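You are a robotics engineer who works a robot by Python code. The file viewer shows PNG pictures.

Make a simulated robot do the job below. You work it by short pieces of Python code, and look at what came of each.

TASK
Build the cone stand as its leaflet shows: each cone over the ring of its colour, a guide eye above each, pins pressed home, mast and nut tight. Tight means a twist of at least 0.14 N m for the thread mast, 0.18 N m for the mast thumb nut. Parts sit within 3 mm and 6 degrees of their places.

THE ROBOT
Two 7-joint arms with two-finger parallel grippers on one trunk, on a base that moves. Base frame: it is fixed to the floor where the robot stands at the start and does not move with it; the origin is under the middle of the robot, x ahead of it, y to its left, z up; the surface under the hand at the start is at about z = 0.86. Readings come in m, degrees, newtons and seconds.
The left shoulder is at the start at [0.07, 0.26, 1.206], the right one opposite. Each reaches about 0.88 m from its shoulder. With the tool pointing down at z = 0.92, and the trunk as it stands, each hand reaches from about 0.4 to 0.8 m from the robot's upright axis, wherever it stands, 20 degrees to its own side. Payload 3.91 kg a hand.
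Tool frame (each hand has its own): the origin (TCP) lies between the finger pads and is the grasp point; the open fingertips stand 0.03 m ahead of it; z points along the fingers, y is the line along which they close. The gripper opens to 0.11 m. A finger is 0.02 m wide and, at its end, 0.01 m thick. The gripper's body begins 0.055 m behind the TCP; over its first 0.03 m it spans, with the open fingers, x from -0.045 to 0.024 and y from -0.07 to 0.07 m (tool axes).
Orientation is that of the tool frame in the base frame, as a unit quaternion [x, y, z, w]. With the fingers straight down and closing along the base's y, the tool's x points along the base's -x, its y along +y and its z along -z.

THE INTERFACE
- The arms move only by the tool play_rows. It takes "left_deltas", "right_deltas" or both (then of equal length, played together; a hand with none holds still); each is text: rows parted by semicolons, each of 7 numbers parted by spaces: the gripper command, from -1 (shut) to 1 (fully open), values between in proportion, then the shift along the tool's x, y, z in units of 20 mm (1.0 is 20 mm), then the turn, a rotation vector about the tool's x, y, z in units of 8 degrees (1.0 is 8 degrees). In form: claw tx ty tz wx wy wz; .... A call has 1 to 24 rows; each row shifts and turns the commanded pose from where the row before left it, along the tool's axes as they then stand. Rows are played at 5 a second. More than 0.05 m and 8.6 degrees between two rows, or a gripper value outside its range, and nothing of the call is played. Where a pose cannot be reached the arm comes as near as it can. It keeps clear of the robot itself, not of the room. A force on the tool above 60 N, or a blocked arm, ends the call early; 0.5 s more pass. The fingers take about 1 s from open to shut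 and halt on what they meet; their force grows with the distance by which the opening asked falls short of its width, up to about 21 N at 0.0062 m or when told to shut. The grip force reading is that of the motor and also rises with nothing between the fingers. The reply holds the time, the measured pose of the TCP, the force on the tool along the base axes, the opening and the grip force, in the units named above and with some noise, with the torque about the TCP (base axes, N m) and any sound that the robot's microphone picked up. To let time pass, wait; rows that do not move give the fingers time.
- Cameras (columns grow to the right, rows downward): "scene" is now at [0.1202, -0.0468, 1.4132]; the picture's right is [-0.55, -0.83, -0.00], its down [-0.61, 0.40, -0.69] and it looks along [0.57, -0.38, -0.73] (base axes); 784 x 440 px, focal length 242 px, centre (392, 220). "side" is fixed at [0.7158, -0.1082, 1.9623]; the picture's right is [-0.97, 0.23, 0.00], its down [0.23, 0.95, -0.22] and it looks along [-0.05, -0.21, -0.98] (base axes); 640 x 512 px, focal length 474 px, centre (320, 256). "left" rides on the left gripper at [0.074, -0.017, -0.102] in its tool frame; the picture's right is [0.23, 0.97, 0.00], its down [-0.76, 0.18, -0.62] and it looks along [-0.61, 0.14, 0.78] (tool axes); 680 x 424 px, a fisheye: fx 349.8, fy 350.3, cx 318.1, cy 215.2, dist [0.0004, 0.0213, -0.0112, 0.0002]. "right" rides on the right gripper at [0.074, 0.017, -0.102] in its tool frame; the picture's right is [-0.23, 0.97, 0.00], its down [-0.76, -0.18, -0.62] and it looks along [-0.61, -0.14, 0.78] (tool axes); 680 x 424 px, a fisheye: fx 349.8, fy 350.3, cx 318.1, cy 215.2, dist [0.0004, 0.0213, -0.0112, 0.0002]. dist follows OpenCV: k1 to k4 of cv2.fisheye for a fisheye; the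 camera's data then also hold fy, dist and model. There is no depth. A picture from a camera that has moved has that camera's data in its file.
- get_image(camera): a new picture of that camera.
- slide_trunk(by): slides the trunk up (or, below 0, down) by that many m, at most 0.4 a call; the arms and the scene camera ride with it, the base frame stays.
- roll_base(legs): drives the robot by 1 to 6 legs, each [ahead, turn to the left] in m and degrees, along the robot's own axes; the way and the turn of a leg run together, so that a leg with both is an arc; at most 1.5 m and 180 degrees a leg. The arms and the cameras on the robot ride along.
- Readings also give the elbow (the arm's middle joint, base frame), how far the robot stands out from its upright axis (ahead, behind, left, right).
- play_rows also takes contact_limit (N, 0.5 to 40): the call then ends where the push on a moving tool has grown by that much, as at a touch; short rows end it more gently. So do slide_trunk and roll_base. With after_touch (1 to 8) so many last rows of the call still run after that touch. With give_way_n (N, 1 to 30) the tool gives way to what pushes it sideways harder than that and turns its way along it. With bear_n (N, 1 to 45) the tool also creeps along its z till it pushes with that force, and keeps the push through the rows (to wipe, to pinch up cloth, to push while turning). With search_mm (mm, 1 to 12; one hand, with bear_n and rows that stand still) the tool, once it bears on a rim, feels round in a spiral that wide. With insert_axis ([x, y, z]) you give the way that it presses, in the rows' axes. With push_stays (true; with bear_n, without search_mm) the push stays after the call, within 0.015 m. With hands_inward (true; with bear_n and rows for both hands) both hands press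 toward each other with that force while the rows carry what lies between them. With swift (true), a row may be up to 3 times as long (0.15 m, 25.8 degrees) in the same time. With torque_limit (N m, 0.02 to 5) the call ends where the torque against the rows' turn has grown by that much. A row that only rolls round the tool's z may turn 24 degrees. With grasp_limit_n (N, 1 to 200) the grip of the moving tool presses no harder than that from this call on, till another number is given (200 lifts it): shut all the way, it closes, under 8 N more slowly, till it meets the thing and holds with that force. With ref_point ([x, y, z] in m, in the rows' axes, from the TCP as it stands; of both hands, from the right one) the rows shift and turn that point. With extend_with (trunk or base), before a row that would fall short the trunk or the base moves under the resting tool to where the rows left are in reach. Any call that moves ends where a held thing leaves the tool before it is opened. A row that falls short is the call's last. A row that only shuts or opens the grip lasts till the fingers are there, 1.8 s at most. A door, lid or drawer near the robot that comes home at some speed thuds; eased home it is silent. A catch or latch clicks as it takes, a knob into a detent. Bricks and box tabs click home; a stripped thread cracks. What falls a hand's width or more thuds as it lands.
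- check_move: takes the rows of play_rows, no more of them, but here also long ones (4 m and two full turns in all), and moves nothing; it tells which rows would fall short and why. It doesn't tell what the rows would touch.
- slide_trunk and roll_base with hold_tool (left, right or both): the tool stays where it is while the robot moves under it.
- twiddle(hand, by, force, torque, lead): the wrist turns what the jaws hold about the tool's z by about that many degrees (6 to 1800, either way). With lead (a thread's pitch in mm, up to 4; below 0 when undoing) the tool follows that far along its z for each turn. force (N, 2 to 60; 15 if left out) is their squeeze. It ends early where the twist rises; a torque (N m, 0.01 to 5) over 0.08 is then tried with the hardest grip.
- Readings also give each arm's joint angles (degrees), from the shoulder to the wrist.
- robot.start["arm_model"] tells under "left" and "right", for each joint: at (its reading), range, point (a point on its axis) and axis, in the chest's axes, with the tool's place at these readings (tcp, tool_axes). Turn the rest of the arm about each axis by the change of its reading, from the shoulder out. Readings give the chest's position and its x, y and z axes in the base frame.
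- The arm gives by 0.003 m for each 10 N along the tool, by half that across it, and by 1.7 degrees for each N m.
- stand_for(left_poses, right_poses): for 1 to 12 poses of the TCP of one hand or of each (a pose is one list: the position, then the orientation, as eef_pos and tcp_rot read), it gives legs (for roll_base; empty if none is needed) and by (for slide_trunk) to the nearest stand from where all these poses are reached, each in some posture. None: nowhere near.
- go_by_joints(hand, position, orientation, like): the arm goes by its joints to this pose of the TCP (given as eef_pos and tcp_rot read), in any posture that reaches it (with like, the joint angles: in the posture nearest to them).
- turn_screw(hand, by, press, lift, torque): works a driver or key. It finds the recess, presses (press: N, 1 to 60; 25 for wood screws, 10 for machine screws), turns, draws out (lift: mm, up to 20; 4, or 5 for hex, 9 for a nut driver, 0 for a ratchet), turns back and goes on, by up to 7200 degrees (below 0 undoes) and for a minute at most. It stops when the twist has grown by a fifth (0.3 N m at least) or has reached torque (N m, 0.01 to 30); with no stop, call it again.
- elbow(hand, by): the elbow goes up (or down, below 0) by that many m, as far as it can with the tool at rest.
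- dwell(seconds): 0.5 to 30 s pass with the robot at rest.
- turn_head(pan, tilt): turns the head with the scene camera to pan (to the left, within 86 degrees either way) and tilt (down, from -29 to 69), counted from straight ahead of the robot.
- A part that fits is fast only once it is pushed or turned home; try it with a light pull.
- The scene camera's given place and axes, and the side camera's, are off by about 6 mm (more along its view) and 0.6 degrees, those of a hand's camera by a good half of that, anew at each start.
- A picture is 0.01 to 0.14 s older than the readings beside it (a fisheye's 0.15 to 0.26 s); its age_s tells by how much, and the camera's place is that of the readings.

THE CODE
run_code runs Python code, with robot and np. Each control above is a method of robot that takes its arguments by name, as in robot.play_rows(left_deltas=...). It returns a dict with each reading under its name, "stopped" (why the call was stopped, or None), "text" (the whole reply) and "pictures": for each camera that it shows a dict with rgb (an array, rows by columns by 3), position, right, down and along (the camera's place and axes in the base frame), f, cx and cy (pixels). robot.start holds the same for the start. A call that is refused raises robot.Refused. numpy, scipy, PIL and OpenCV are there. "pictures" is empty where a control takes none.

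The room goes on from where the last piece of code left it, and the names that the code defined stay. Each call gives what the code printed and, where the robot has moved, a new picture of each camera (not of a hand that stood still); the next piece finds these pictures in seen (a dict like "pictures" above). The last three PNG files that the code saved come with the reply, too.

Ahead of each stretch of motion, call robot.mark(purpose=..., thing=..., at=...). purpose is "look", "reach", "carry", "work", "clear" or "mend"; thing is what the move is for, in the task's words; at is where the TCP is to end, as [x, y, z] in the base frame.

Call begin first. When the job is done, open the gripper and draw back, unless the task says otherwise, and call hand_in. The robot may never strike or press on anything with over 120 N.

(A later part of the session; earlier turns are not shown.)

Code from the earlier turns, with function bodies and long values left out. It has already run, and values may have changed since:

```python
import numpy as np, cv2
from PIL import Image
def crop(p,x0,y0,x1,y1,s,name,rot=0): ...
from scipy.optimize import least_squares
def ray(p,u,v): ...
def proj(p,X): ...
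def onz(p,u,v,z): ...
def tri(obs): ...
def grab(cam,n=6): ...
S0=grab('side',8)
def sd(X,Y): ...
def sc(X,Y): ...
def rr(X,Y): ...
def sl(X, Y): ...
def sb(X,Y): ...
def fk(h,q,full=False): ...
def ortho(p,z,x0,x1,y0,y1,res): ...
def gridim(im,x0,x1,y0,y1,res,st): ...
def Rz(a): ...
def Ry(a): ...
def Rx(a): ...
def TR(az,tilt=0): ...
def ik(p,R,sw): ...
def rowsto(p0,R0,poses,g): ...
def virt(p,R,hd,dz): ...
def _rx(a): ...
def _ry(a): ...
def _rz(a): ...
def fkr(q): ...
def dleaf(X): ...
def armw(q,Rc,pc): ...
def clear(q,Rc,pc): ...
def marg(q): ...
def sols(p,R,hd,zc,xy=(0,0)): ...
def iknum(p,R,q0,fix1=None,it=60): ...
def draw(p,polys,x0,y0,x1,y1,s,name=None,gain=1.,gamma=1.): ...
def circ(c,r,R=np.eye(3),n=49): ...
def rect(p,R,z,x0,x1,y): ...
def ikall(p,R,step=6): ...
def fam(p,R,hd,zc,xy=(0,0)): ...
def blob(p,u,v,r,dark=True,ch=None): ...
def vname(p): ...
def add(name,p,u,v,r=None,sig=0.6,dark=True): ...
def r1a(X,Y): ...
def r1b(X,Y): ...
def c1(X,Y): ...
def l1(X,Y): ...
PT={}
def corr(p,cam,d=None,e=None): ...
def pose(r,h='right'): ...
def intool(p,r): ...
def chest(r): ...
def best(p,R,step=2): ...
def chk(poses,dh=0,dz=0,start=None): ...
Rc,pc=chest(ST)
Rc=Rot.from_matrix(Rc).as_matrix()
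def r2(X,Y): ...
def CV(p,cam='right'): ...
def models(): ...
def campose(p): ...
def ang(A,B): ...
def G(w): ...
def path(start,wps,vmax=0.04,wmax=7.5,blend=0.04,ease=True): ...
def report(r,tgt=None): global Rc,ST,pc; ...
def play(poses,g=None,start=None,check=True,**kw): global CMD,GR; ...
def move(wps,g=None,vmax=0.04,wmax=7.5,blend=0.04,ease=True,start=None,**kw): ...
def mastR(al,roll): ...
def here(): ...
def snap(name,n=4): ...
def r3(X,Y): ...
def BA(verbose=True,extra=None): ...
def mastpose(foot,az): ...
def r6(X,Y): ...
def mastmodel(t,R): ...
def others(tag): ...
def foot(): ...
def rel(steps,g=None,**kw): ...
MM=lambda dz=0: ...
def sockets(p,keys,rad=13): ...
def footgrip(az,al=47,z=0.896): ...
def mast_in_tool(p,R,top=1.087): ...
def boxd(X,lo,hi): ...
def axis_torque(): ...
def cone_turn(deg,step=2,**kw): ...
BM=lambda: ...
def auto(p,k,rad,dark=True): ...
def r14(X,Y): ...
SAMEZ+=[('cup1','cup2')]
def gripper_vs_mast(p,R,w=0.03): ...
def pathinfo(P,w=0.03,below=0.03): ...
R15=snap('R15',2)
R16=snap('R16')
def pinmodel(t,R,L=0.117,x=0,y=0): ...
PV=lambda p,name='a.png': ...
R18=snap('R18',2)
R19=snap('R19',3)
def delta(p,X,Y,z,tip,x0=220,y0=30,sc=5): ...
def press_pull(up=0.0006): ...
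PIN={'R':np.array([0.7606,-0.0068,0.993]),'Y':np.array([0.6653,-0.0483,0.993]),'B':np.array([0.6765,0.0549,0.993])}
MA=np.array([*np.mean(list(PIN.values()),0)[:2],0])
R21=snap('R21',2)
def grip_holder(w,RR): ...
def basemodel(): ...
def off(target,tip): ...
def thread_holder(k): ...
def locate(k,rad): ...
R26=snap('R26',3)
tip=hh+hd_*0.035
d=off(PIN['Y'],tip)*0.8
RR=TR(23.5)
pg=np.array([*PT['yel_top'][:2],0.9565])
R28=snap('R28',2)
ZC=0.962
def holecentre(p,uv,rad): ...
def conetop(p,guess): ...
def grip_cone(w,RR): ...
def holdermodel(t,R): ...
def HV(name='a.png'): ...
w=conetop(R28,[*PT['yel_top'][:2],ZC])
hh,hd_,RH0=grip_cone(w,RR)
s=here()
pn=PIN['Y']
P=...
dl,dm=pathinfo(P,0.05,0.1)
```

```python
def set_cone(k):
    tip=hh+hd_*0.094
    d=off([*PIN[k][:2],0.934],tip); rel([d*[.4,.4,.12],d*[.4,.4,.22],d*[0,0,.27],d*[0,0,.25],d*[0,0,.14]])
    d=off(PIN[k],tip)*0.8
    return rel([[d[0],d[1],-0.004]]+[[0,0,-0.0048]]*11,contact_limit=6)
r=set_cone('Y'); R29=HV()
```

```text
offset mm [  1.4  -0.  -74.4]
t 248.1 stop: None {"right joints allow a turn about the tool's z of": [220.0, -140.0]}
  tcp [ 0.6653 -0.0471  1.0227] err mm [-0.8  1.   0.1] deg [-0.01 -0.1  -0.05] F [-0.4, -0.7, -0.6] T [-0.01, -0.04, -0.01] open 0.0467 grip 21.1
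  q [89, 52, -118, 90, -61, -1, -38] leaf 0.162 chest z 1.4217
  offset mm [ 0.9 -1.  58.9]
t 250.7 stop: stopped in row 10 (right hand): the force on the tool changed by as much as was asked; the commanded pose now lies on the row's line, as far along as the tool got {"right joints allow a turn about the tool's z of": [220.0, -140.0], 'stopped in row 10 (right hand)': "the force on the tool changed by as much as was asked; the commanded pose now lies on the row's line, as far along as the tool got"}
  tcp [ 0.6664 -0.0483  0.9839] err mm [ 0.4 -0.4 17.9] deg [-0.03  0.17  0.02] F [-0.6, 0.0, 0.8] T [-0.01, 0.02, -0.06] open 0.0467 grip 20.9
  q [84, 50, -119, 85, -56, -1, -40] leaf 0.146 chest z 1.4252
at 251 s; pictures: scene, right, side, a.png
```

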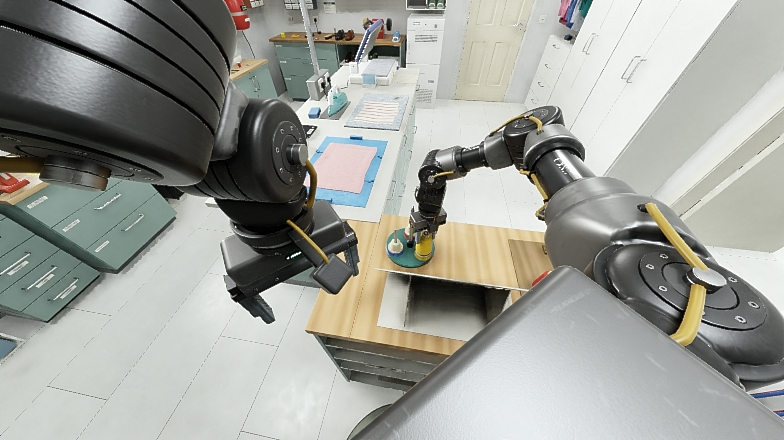

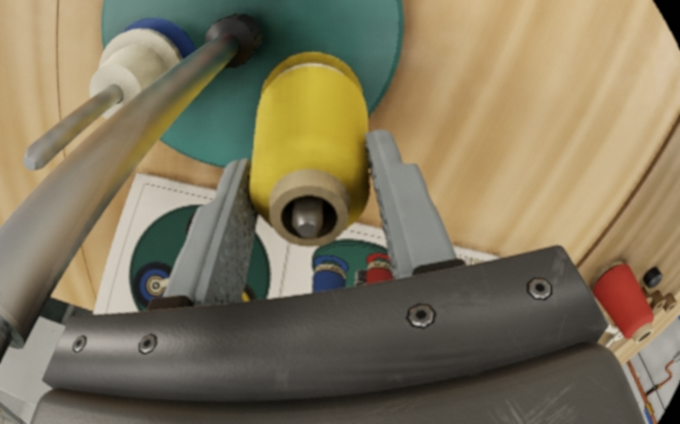

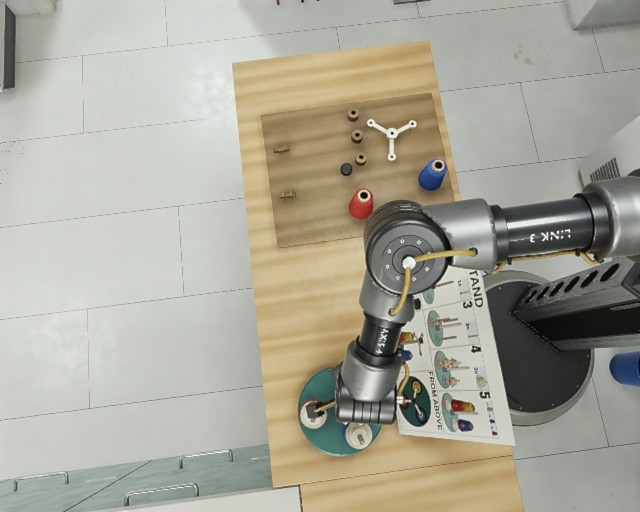

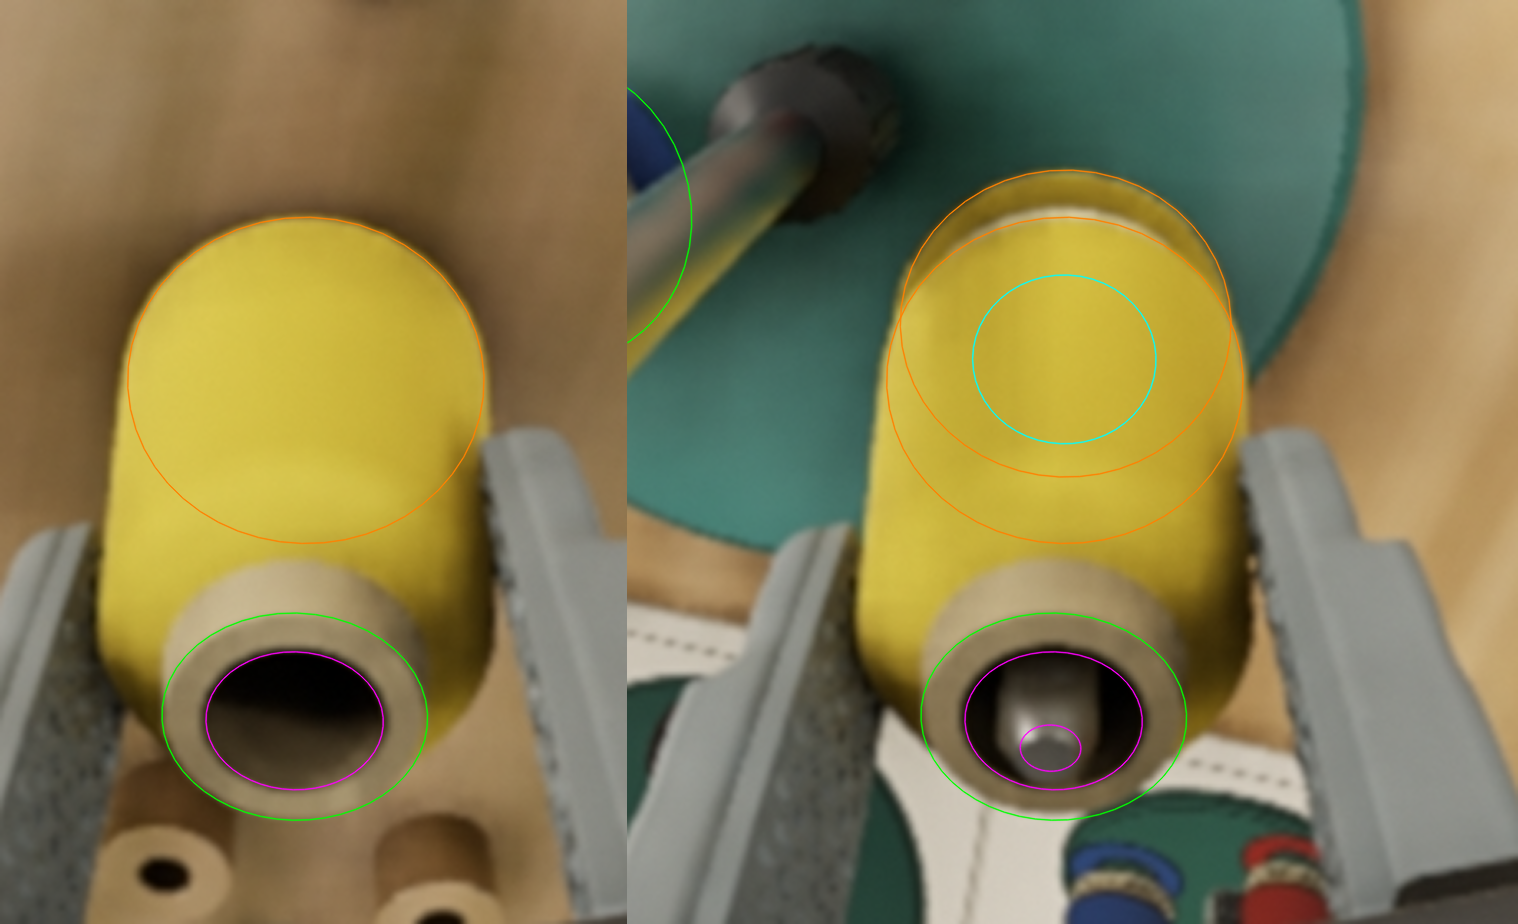

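```python
robot.mark(purpose='clear',thing='yellow cone',at=[0.66,-0.1,1.05])
r=rel([[0,0,0]],g=G(0.068)); HV('b.png')
s=here(); RR=TR(-96.5); pg=np.array([*PT['blue_top'][:2],0.9555])
P=path(s,[(s[0]+[0,-0.001,0.068],s[1]),([0.6,-0.43,1.045],TR(-45)),(pg+[0.005,-0.005,0.08],RR),(pg+[0,0,0.042],RR)],blend=0.025,vmax=0.044,wmax=8); dl,dm=pathinfo(P,0.07)
assert dl>0.04 and dm>0.007
robot.mark(purpose='reach',thing='blue cone',at=pg.tolist())
r=play(P,g=[G(0.068)]*4+[G(0.072)]*(len(P)-4),start=s); print(armw(r['right_joint angles'],Rc,pc))
R30=snap('R30',3); w=conetop(R30,[*PT['blue_top'][:2],ZC]); print(w-PT['blue_top'])
pn=PIN['B']
print(chk([(pg,RR),(pg+[0,-0.005,0.125],RR),([0.6,-0.43,1.08],RR),([0.615,-0.12,1.125],RR),([0.62,0.055,1.125],RR),([pn[0],pn[1],1.125],RR),([pn[0],pn[1],0.98],RR)]))
```

```text
t 251.2 stop: None {'left_mean force': [0.14, 0.21, 0.21], 'right_mean force': [0.03, -0.3, 0.12], "right joints allow a turn about the tool's z of": [220.0, -140.0]}
  tcp [ 0.666  -0.0489  0.9833] err mm [-0.4 -0.6 -0.6] deg [ 0.   -0.02 -0.  ] F [0.2, 0.1, 0.3] T [0.0, 0.01, 0.0] open 0.068 grip 0.1
  q [84, 50, -119, 85, -56, -1, -40] leaf 0.146 chest z 1.4252
rows 19 leaflet 0.100 mast 0.020
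t 255.4 stop: None {"right joints allow a turn about the tool's z of": [150.0, -200.0]}
  tcp [ 0.3603 -0.4712  0.9963] err mm [-1.4 -1.4 -1.2] deg [-0.11 -0.1   0.14] F [0.5, 0.2, -0.3] T [-0.03, -0.02, -0.01] open 0.0718 grip 0.0
  q [95, 137, -128, 116, -59, -18, 18] leaf 0.157 chest z 1.425
[[ 0.2132 -0.1674  1.4247]
 [ 0.1706 -0.5422  1.3822]
 [ 0.3645 -0.4942  1.2602]
 [ 0.3599 -0.4707  1.1865]
 [ 0.3605 -0.4709  0.9965]]
  hole [ 0.3601 -0.4723  0.0089] rms 0.00011578820117067305
[-0.0016 -0.0024 -0.0012]
every row is in reach
at 255 s; pictures: scene, right, side, b.png
```

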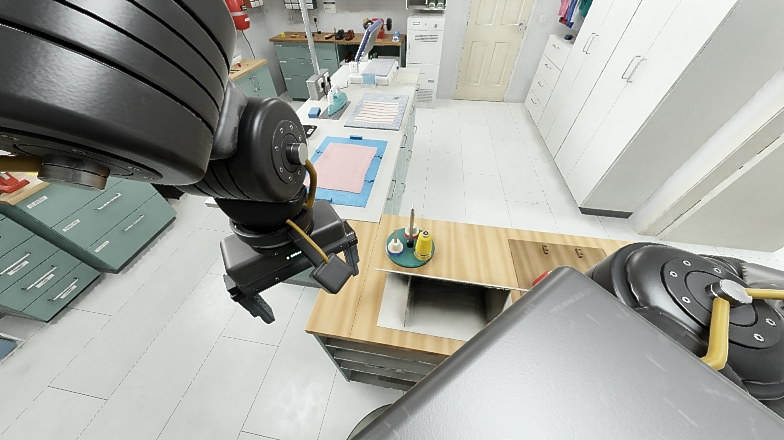

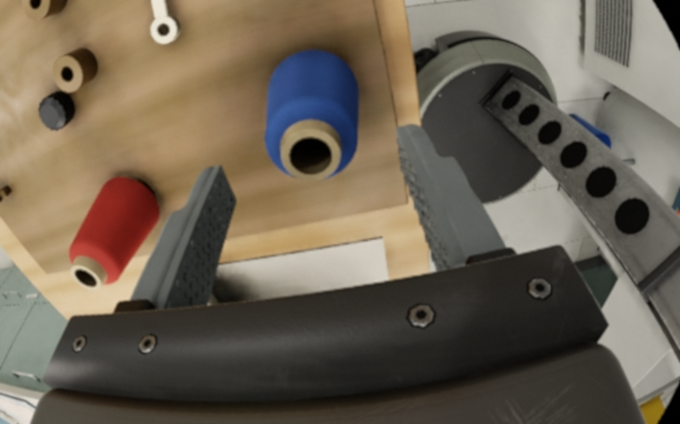

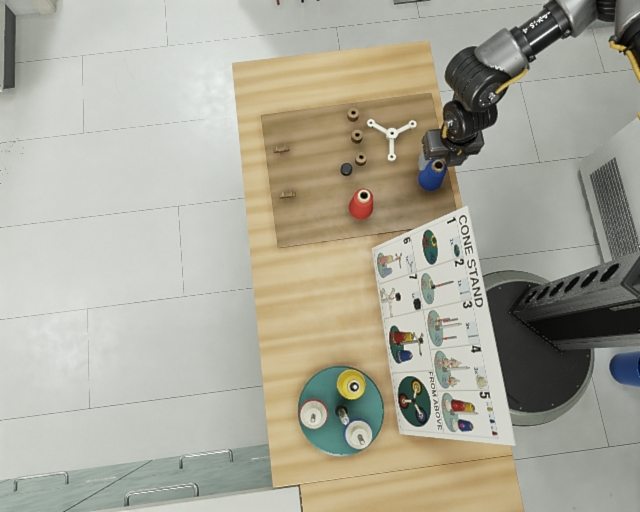

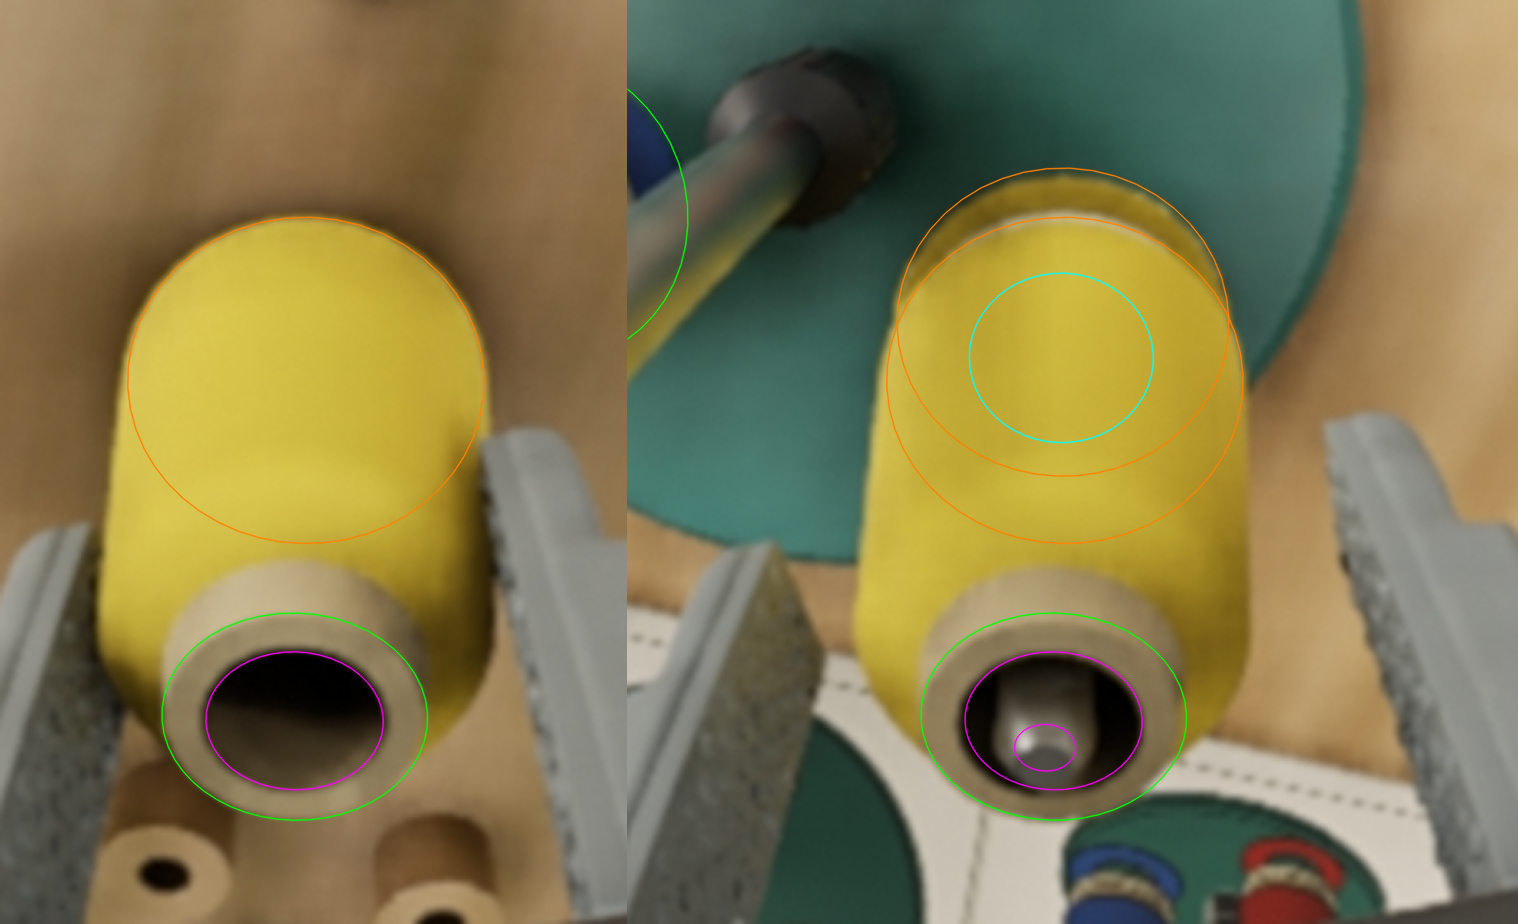

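```python
hh,hd_,RH0=grip_cone(w+[0.0005,0.0007,0],RR)
s=here(); pn=PIN['B']
P=path(s,[(s[0]+[0,0,0.04],RR),([0.45,-0.475,1.08],RR),([0.6,-0.40,1.085],RR),([0.618,-0.13,1.122],RR),([0.622,0.045,1.125],RR),([pn[0],pn[1],1.125],RR),([pn[0],pn[1],1.098],RR)],blend=0.025,vmax=0.043); dl,dm=pathinfo(P,0.05,0.1)
print(min(np.linalg.norm((p-MA)[:2]) for p,R in P))
assert dl>0.06 and dm>0.008
robot.mark(purpose='carry',thing='blue cone',at=[pn[0],pn[1],0.983])
r=play(P,start=s); R31=HV()
```

```text
t 256.6 stop: None {"right joints allow a turn about the tool's z of": [160.0, -200.0]}
  tcp [ 0.3624 -0.4709  0.9583] err mm [1.8 0.7 2.8] deg [-0.16 -0.14  0.26] F [-0.2, -1.0, 0.2] T [0.01, 0.03, 0.03] open 0.0718 grip 0.0
  q [100, 136, -136, 110, -55, -20, 14] leaf 0.156 chest z 1.4253
t 258.5 stop: None {'left_mean force': [-0.01, -0.02, 0.21], 'right_mean force': [-0.18, 0.3, 0.64], "right joints allow a turn about the tool's z of": [160.0, -200.0]}
  tcp [ 0.3639 -0.4717  0.9583] err mm [ 1.5 -0.8  0. ] deg [ 0.14 -0.06 -0.4 ] F [-0.3, 0.8, 0.5] T [0.04, 0.06, -0.03] open 0.0454 grip 20.9
  q [101, 136, -136, 110, -55, -20, 14] leaf 0.156 chest z 1.4253
  hole [ 0.3645 -0.4702  0.0094] rms 9.913971506971976e-05
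cone top in tool [-0.0015 -0.0005 -0.0037]
rows 22 leaflet 0.110 mast 0.031
0.06009845625674959
t 263.4 stop: None {"right joints allow a turn about the tool's z of": [90.0, -270.0]}
  tcp [0.677  0.0585 1.0953] err mm [ 0.5  3.6 -2.7] deg [-0.18  0.31  0.4 ] F [-0.7, -0.1, 0.3] T [0.0, -0.04, -0.02] open 0.0454 grip 20.8
  q [97, 38, -118, 82, -67, 9, 88] leaf 0.197 chest z 1.423
at 263 s; pictures: scene, right, side, a.png
```

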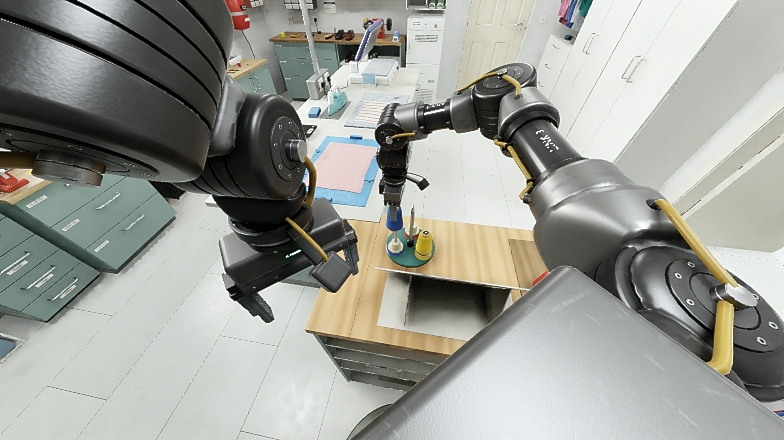

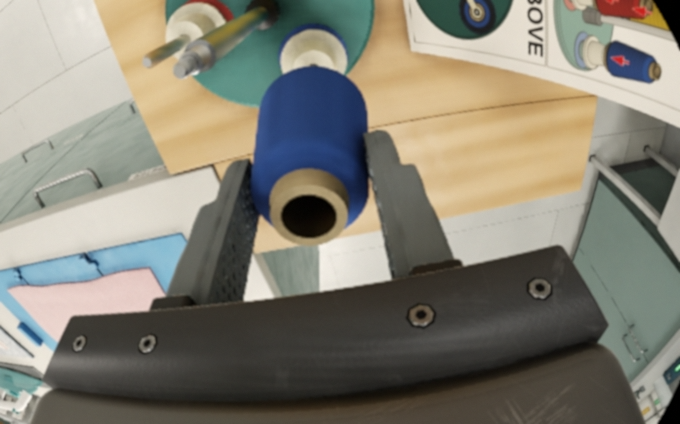

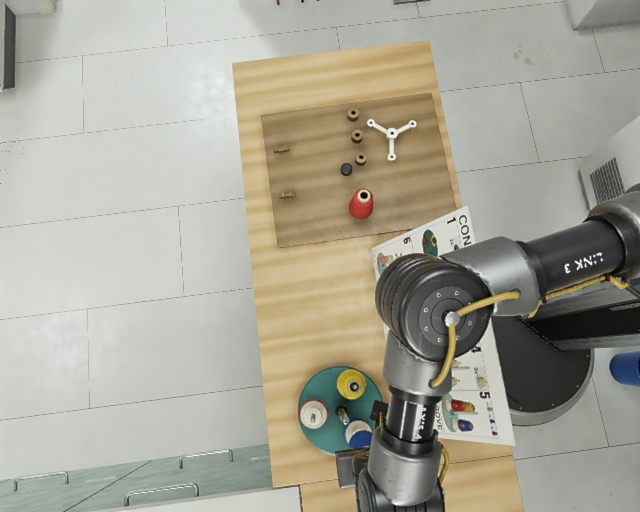

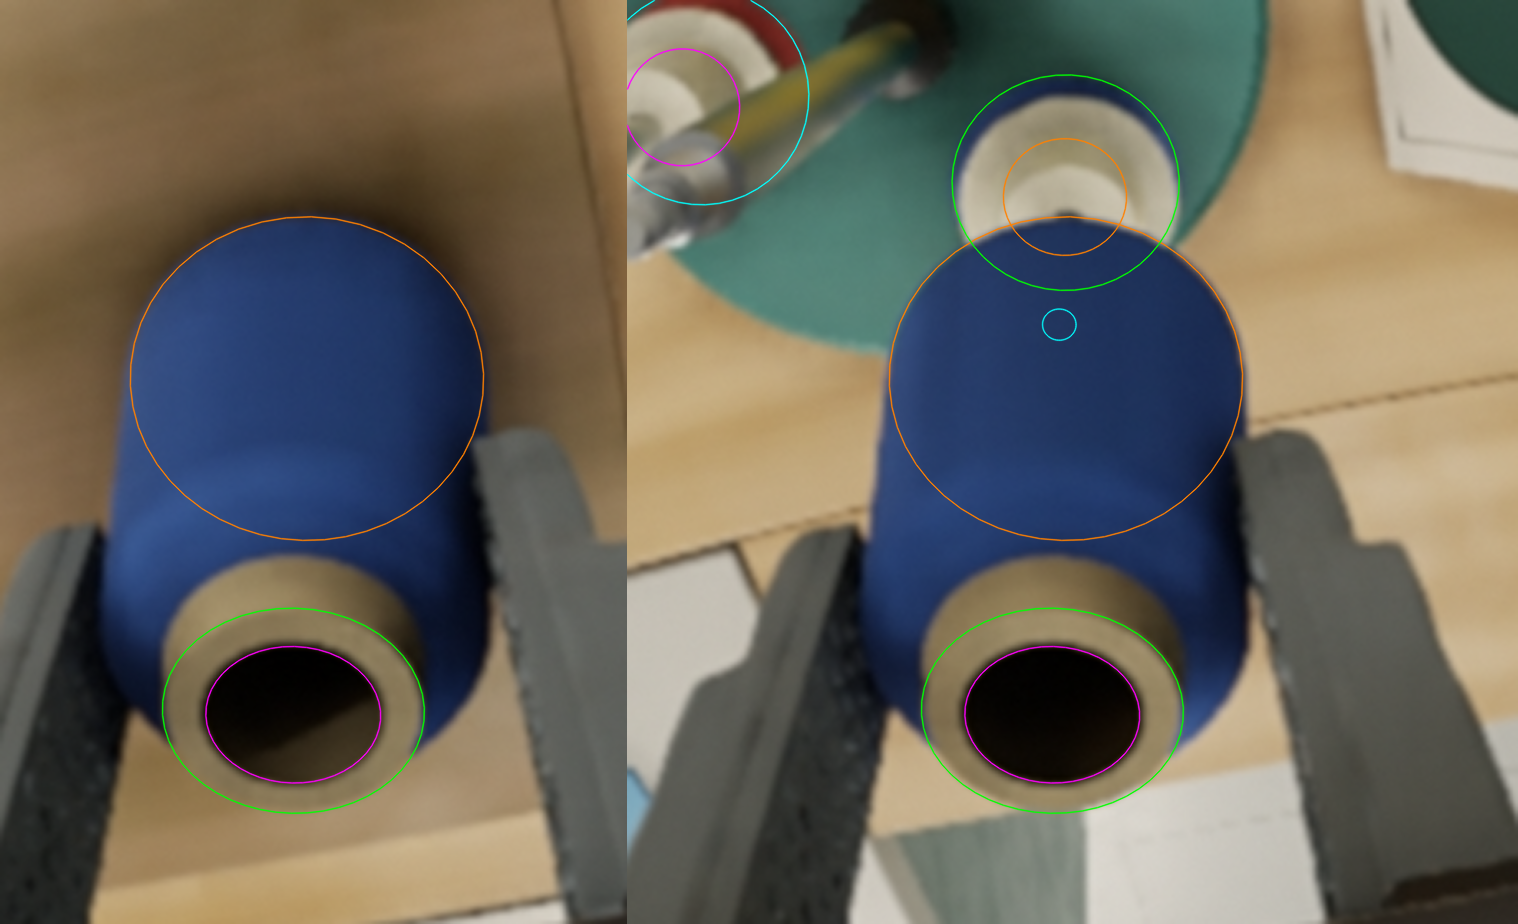

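```python
r=set_cone('B'); R31=HV(); print('cone top z',(here()[0]+here()[1]@hh)[2])
```

```text
offset mm [ -0.3  -4.8 -71. ]
t 264.9 stop: None {"right joints allow a turn about the tool's z of": [90.0, -270.0]}
  tcp [0.6753 0.0515 1.0248] err mm [-1.4 -3.2  0.5] deg [-0.01 -0.02 -0.1 ] F [-0.5, -1.0, -2.2] T [0.0, 0.0, 0.04] open 0.0454 grip 20.5
  q [89, 36, -120, 77, -60, 6, 86] leaf 0.163 chest z 1.4251
  offset mm [ 1.3  2.2 58.5]
t 267.4 stop: stopped in row 10 (right hand): the force on the tool changed by as much as was asked; the commanded pose now lies on the row's line, as far along as the tool got {"right joints allow a turn about the tool's z of": [100.0, -270.0], 'stopped in row 10 (right hand)': "the force on the tool changed by as much as was asked; the commanded pose now lies on the row's line, as far along as the tool got"}
  tcp [0.6762 0.0528 0.9847] err mm [-0.2 -0.5 16.7] deg [0.02 0.12 0.05] F [-0.6, 0.5, 1.7] T [0.02, 0.02, -0.03] open 0.0454 grip 20.4
  q [84, 34, -120, 72, -57, 6, 84] leaf 0.145 chest z 1.4251
cone top z 0.9883884065049388
at 267 s; pictures: scene, right, side, a.png
```

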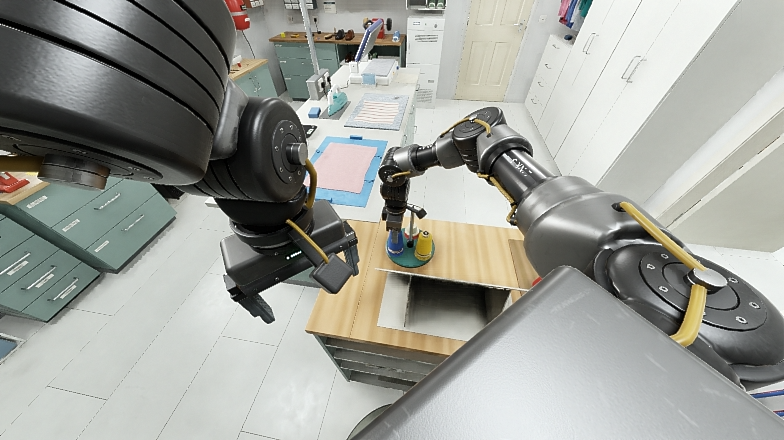

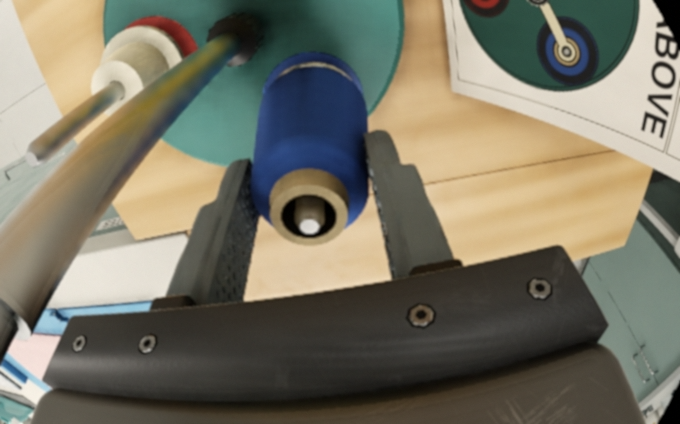

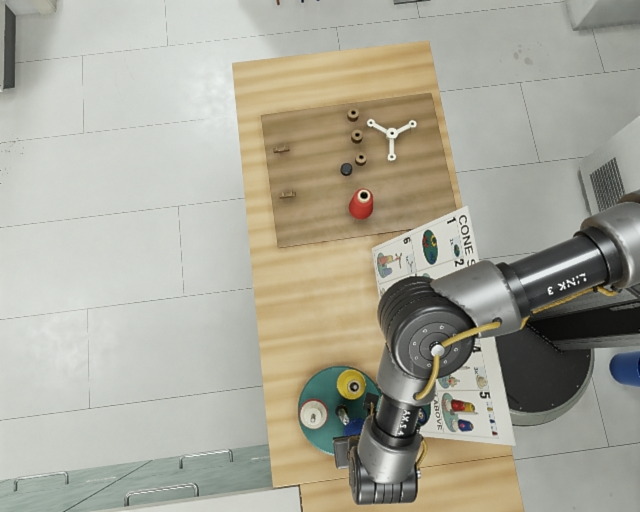

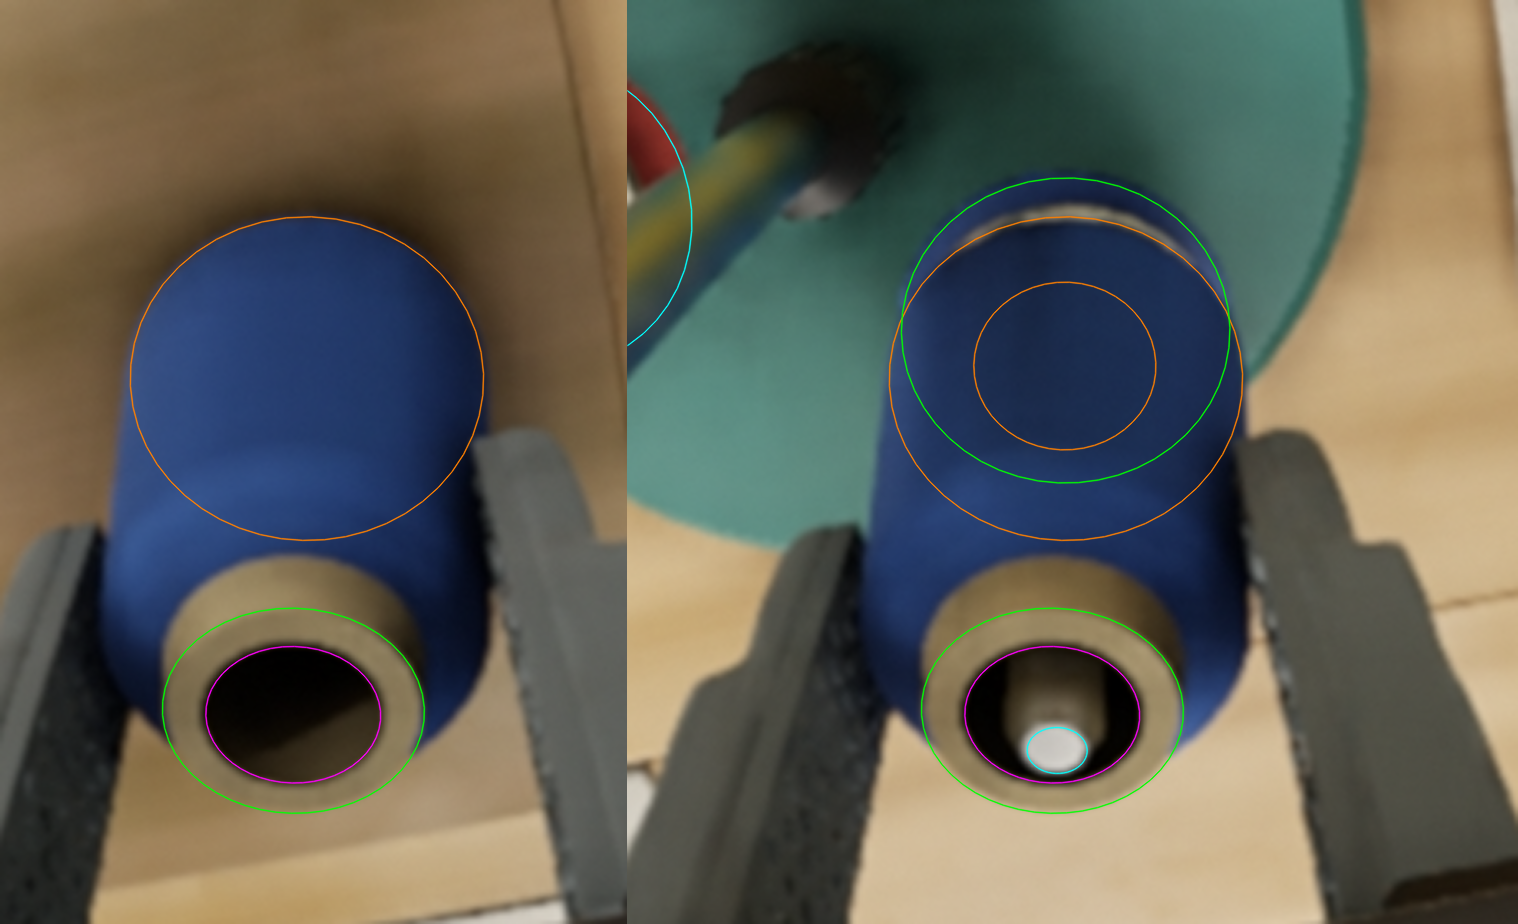

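```python
robot.mark(purpose='clear',thing='blue cone',at=[0.61,0.035,1.06])
r=rel([[0,0,0]],g=G(0.066))
s=here(); RR=TR(-6.5); pg=np.array([*PT['red_top'][:2],0.9555])
P=path(s,[(s[0]+[0,0.001,0.068],s[1]),([0.606,0.04,1.06],TR(-92)),([0.6,-0.3,1.045],TR(-30)),(pg+[0,0,0.08],RR),(pg+[0,0,0.042],RR)],blend=0.022,vmax=0.044,wmax=8); dl,dm=pathinfo(P,0.07)
assert dl>0.04 and dm>0.012
robot.mark(purpose='reach',thing='red cone',at=pg.tolist())
r=play(P,g=[G(0.066)]*8+[G(0.072)]*(len(P)-8),start=s)
R32=snap('R32',3); w=conetop(R32,[*PT['red_top'][:2],ZC]); assert np.linalg.norm(w-PT['red_top'])<0.005
hh,hd_,RH0=grip_cone(w,RR)
s=here(); pn=PIN['R']
P=path(s,[(s[0]+[0,0,0.035],RR),([0.65,-0.35,1.03],RR),([pn[0]+0.008,-0.1,1.12],RR),([pn[0]+0.001,pn[1]-0.002,1.125],RR),([pn[0]+0.001,pn[1]-0.001,1.098],RR)],blend=0.022,vmax=0.043); dl,dm=pathinfo(P,0.05,0.1)
print(min(np.linalg.norm((p-MA)[:2]) for p,R in P))
assert dl>0.04 and dm>0.008
robot.mark(purpose='carry',thing='red cone',at=[pn[0],pn[1],0.983])
r=play(P,start=s); R33=HV()
```

```text
t 268.2 stop: None {'left_mean force': [-0.12, 0.05, -0.06], 'right_mean force': [0.08, -0.26, 0.21], "right joints allow a turn about the tool's z of": [100.0, -270.0]}
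  tcp [0.6766 0.0526 0.9852] err mm [ 0.4 -0.2  0.5] deg [ 0.04 -0.09 -0.05] F [0.5, 1.1, 0.2] T [0.02, -0.02, 0.0] open 0.0666 grip 0.0
  q [84, 34, -120, 72, -57, 6, 84] leaf 0.144 chest z 1.4251
rows 17 leaflet 0.086 mast 0.018
t 272.7 stop: None {"right joints allow a turn about the tool's z of": [240.0, -120.0]}
  tcp [ 0.5425 -0.4334  0.9974] err mm [-0.3  5.7 -0.1] deg [ 0.04 -0.02 -0.25] F [0.2, 0.1, 0.0] T [0.04, 0.0, 0.01] open 0.0723 grip 0.1
  q [96, 107, -130, 98, -56, -6, -57] leaf 0.129 chest z 1.4251
  hole [ 0.5421 -0.4378  0.0093] rms 0.00011518610904028611
t 273.7 stop: None {"right joints allow a turn about the tool's z of": [240.0, -120.0]}
  tcp [ 0.5416 -0.4404  0.9542] err mm [-0.5 -2.6 -1.3] deg [-0.02  0.08 -0.28] F [0.2, 0.5, 0.3] T [-0.01, 0.01, -0.02] open 0.0723 grip 0.0
  q [86, 99, -137, 94, -39, -2, -54] leaf 0.122 chest z 1.4246
t 275.0 stop: None {'left_mean force': [0.0, -0.12, -0.22], 'right_mean force': [-0.09, 0.24, 0.4], "right joints allow a turn about the tool's z of": [240.0, -120.0]}
  tcp [ 0.5418 -0.4405  0.9541] err mm [ 0.2 -0.1 -0.1] deg [ 0.1  -0.15  0.3 ] F [-0.1, 0.4, 0.8] T [0.0, 0.05, 0.01] open 0.0463 grip 21.0
  q [86, 99, -137, 93, -39, -2, -54] leaf 0.122 chest z 1.4246
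  hole [ 0.5419 -0.4404  0.0093] rms 0.0001101144918111228
cone top in tool [ 0.0001 -0.0002 -0.0079]
rows 16 leaflet 0.088 mast 0.049
0.06128983965099316
t 278.7 stop: None {"right joints allow a turn about the tool's z of": [200.0, -160.0]}
  tcp [ 0.7602 -0.0078  1.0983] err mm [-1.4  0.   0.3] deg [ 0.12 -0.03  0.08] F [-0.1, 0.9, -0.6] T [-0.01, -0.02, 0.01] open 0.0463 grip 21.5
  q [94, 40, -117, 62, -70, 14, -23] leaf 0.279 chest z 1.4261
at 279 s; pictures: scene, right, side, a.png
```

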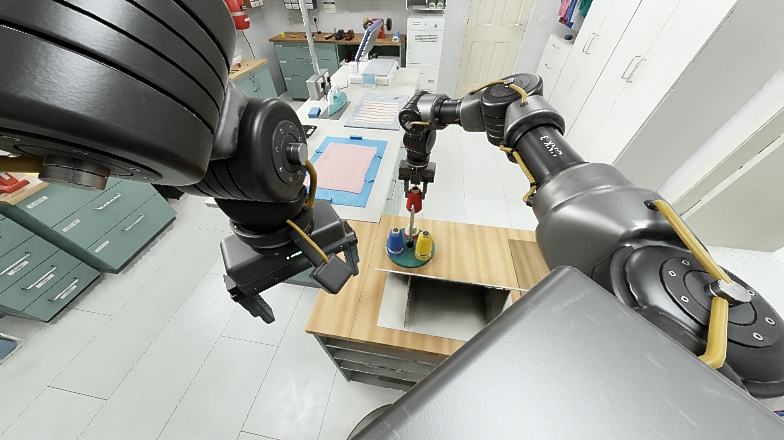

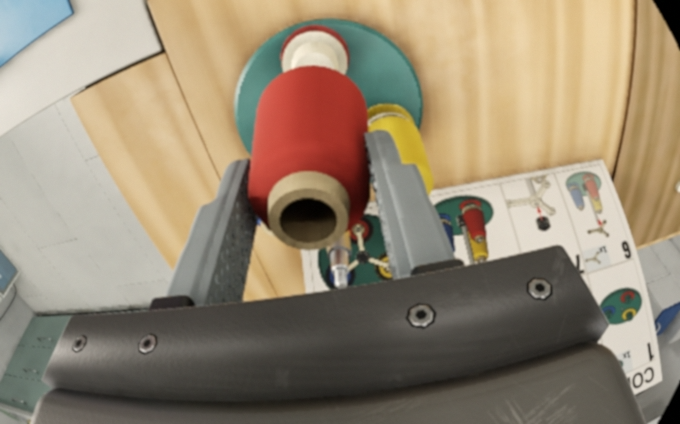

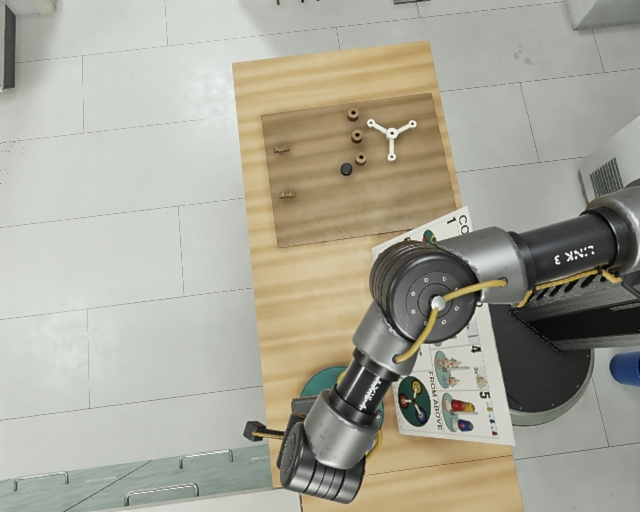

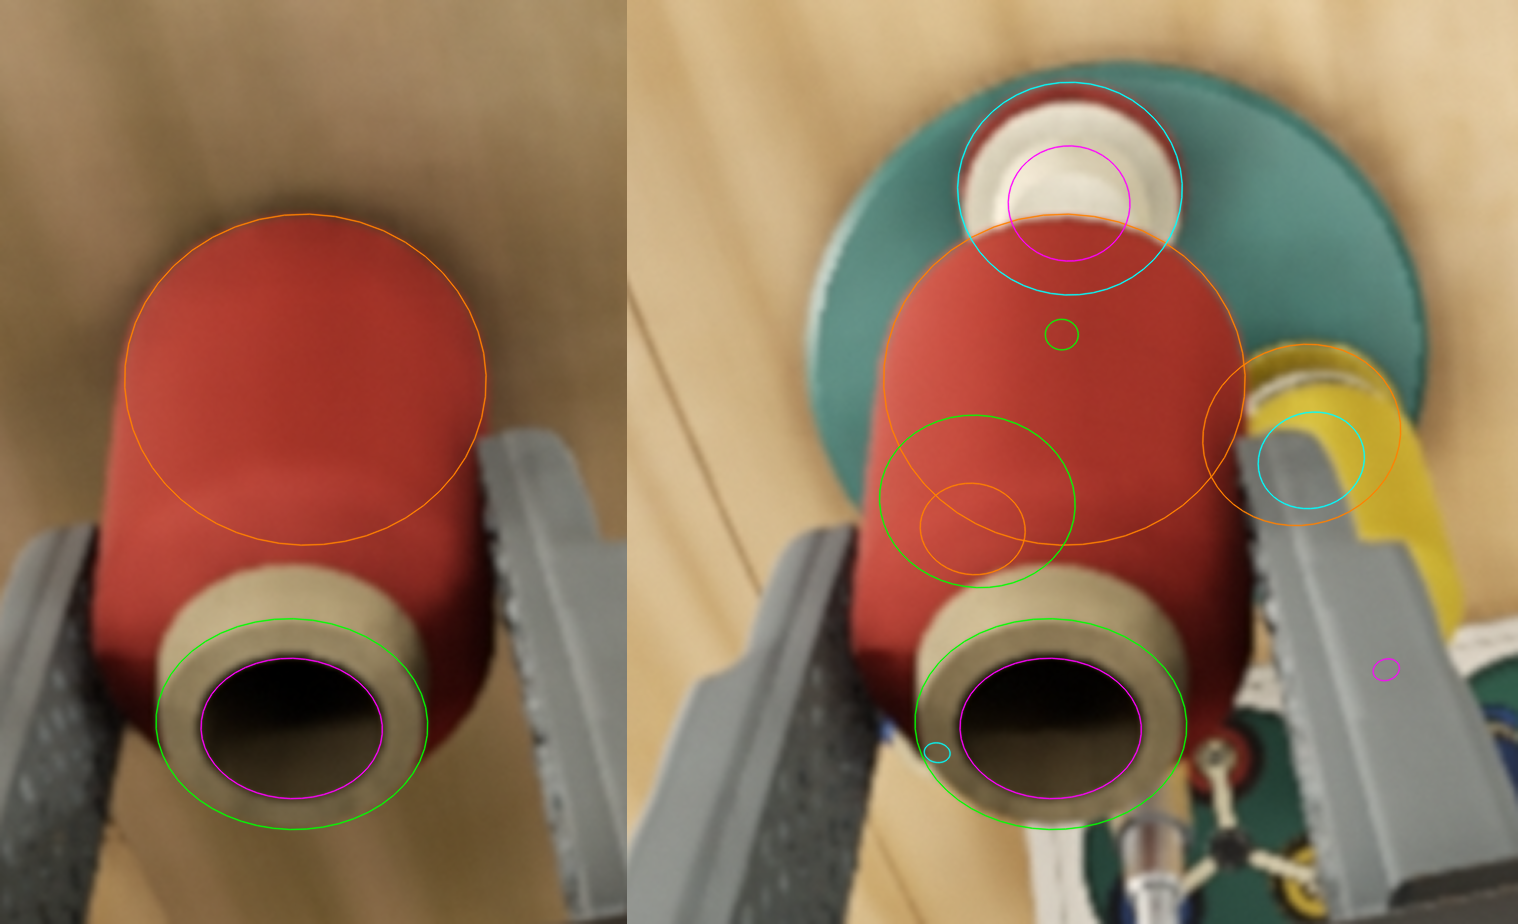

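```python
r=set_cone('R'); R33=HV(); print('cone top z',(here()[0]+here()[1]@hh)[2])
PT['eye3']=3*PT['hub']-PT['eye1']-PT['eye2']; PT['eye3'][2]=PT['eye1'][2]; print(PT['eye3'])
for k,rad in [('hub',10),('eye1',9),('eye2',6.5),('eye3',7)]: auto(R26,k,rad)
auto(R28,'hub',7);auto(R28,'eye3',6);auto(R18,'eye1',8);auto(R18,'eye2',6.5);auto(R15,'eye1',10);auto(S0,'eye3',3);auto(R30,'eye1',10)
add('nut',R28,177.5,154,sig=1);add('nut',R21,518,194,sig=1.2)
SAMEZ+=[('eye1','eye3')]
BA(['hub','eye1','eye2','eye3','nut'])
for k in ('eye1','eye2','eye3'): d=PT[k]-PT['hub']; print(k,np.degrees(np.arctan2(d[1],d[0])),np.hypot(*d[:2]))
GM=lambda:[circ(PT['hub']-[0,0,d],r_) for d,r_ in [(0,.005),(0,.014),(.016,.014)]]+[circ(PT[k],r_) for k in ('eye1','eye2','eye3') for r_ in (.004,.0095)]
draw(CV(R26),GM(),420,125,590,265,8,'b.png')
TM=[circ(MA+[0,0,z],r_) for z,r_ in [(1.062,.006),(1.074,.0042),(1.085,.0025)]]
Image.fromarray(np.hstack([draw(CV(R19),TM,30,110,160,250,6),draw(CV(R16),TM,40,70,170,210,6)])).save('c.png')
```

```text
offset mm [  0.4   0.8 -78.2]
t 280.2 stop: None {"right joints allow a turn about the tool's z of": [220.0, -160.0]}
  tcp [ 0.7592 -0.0063  1.0212] err mm [-1.3  0.8  1.1] deg [-0.04 -0.12 -0.03] F [0.3, -0.6, -0.9] T [0.01, 0.01, 0.01] open 0.0463 grip 21.3
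  q [85, 37, -117, 55, -62, 14, -25] leaf 0.240 chest z 1.4264
  offset mm [ 1.2 -0.6 57.9]
t 282.8 stop: stopped in row 11 (right hand): the force on the tool changed by as much as was asked; the commanded pose now lies on the row's line, as far along as the tool got {"right joints allow a turn about the tool's z of": [230.0, -160.0], 'stopped in row 11 (right hand)': "the force on the tool changed by as much as was asked; the commanded pose now lies on the row's line, as far along as the tool got"}
  tcp [ 0.7596 -0.0075  0.9815] err mm [-0.6 -0.7 17.1] deg [-0.01  0.19 -0.03] F [-0.4, 0.2, 0.3] T [0.04, 0.03, -0.02] open 0.0463 grip 20.9
  q [80, 35, -118, 48, -59, 15, -27] leaf 0.223 chest z 1.4263
cone top z 0.9894089653622417
[ 0.4626 -0.6483  0.8761]
blob moved eye3 R28 1.0278618399650554 -3.0333031033424334
blob moved eye1 R30 4.416416837021785 -2.6624888799543847
  resid ('cup1', 'R3') [-2.2  1.7]
  view R30 [-2.6  1.1 -0.2 -0.4 -0.8 -0.7]
screws [-0.2 -0.1  0.1 -0.2  0.1  0.1 -0.1  0. ] fingers [ 0.2 -0.6 -0.2 -1.1 -0.1  0.6  0.2 -0.4  0.5  1.3  0.1  0.4] [ 0.0234 -0.0656  0.0251  0.0458  0.0094  0.028   0.0007]
cost 43.6850088447776
side [-2.2 -1.4  2.7] [ 0.09 -0.2  -0.14] +- [3.  2.8 1.5] [0.14 0.16 0.08]
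scene [-0.2  2.4  5.6] [-0.22 -0.11  0.33] +- [2.4 2.2 1.9] [0.15 0.16 0.15]
right [ 3.  -1.4  6.2] [ 0.12 -0.04  0.02] +- [0.3 0.5 0.6] [0.1  0.07 0.06]
right cam offset in tool [-3.3  2.3  5.7]
eye1 [ 0.4356 -0.5493  0.8745] [0.3 0.3 0.7]
eye2 [ 0.3623 -0.6226  0.8745] [0.4 0.4 0.7]
eye3 [ 0.4627 -0.6496  0.8745] [0.4 0.4 0.7]
hub [ 0.4203 -0.6071  0.8805] [0.4 0.4 0.8]
nut [ 0.5535 -0.5425  0.8831] [0.5 0.4 0.9]
eye1 75.13510190528675 0.05978548076485698
eye2 -165.04284518141353 0.06005327384145268
eye3 -45.09559912013591 0.06004669220143884
at 283 s; pictures: scene, right, side, a.png, b.png, c.png
```

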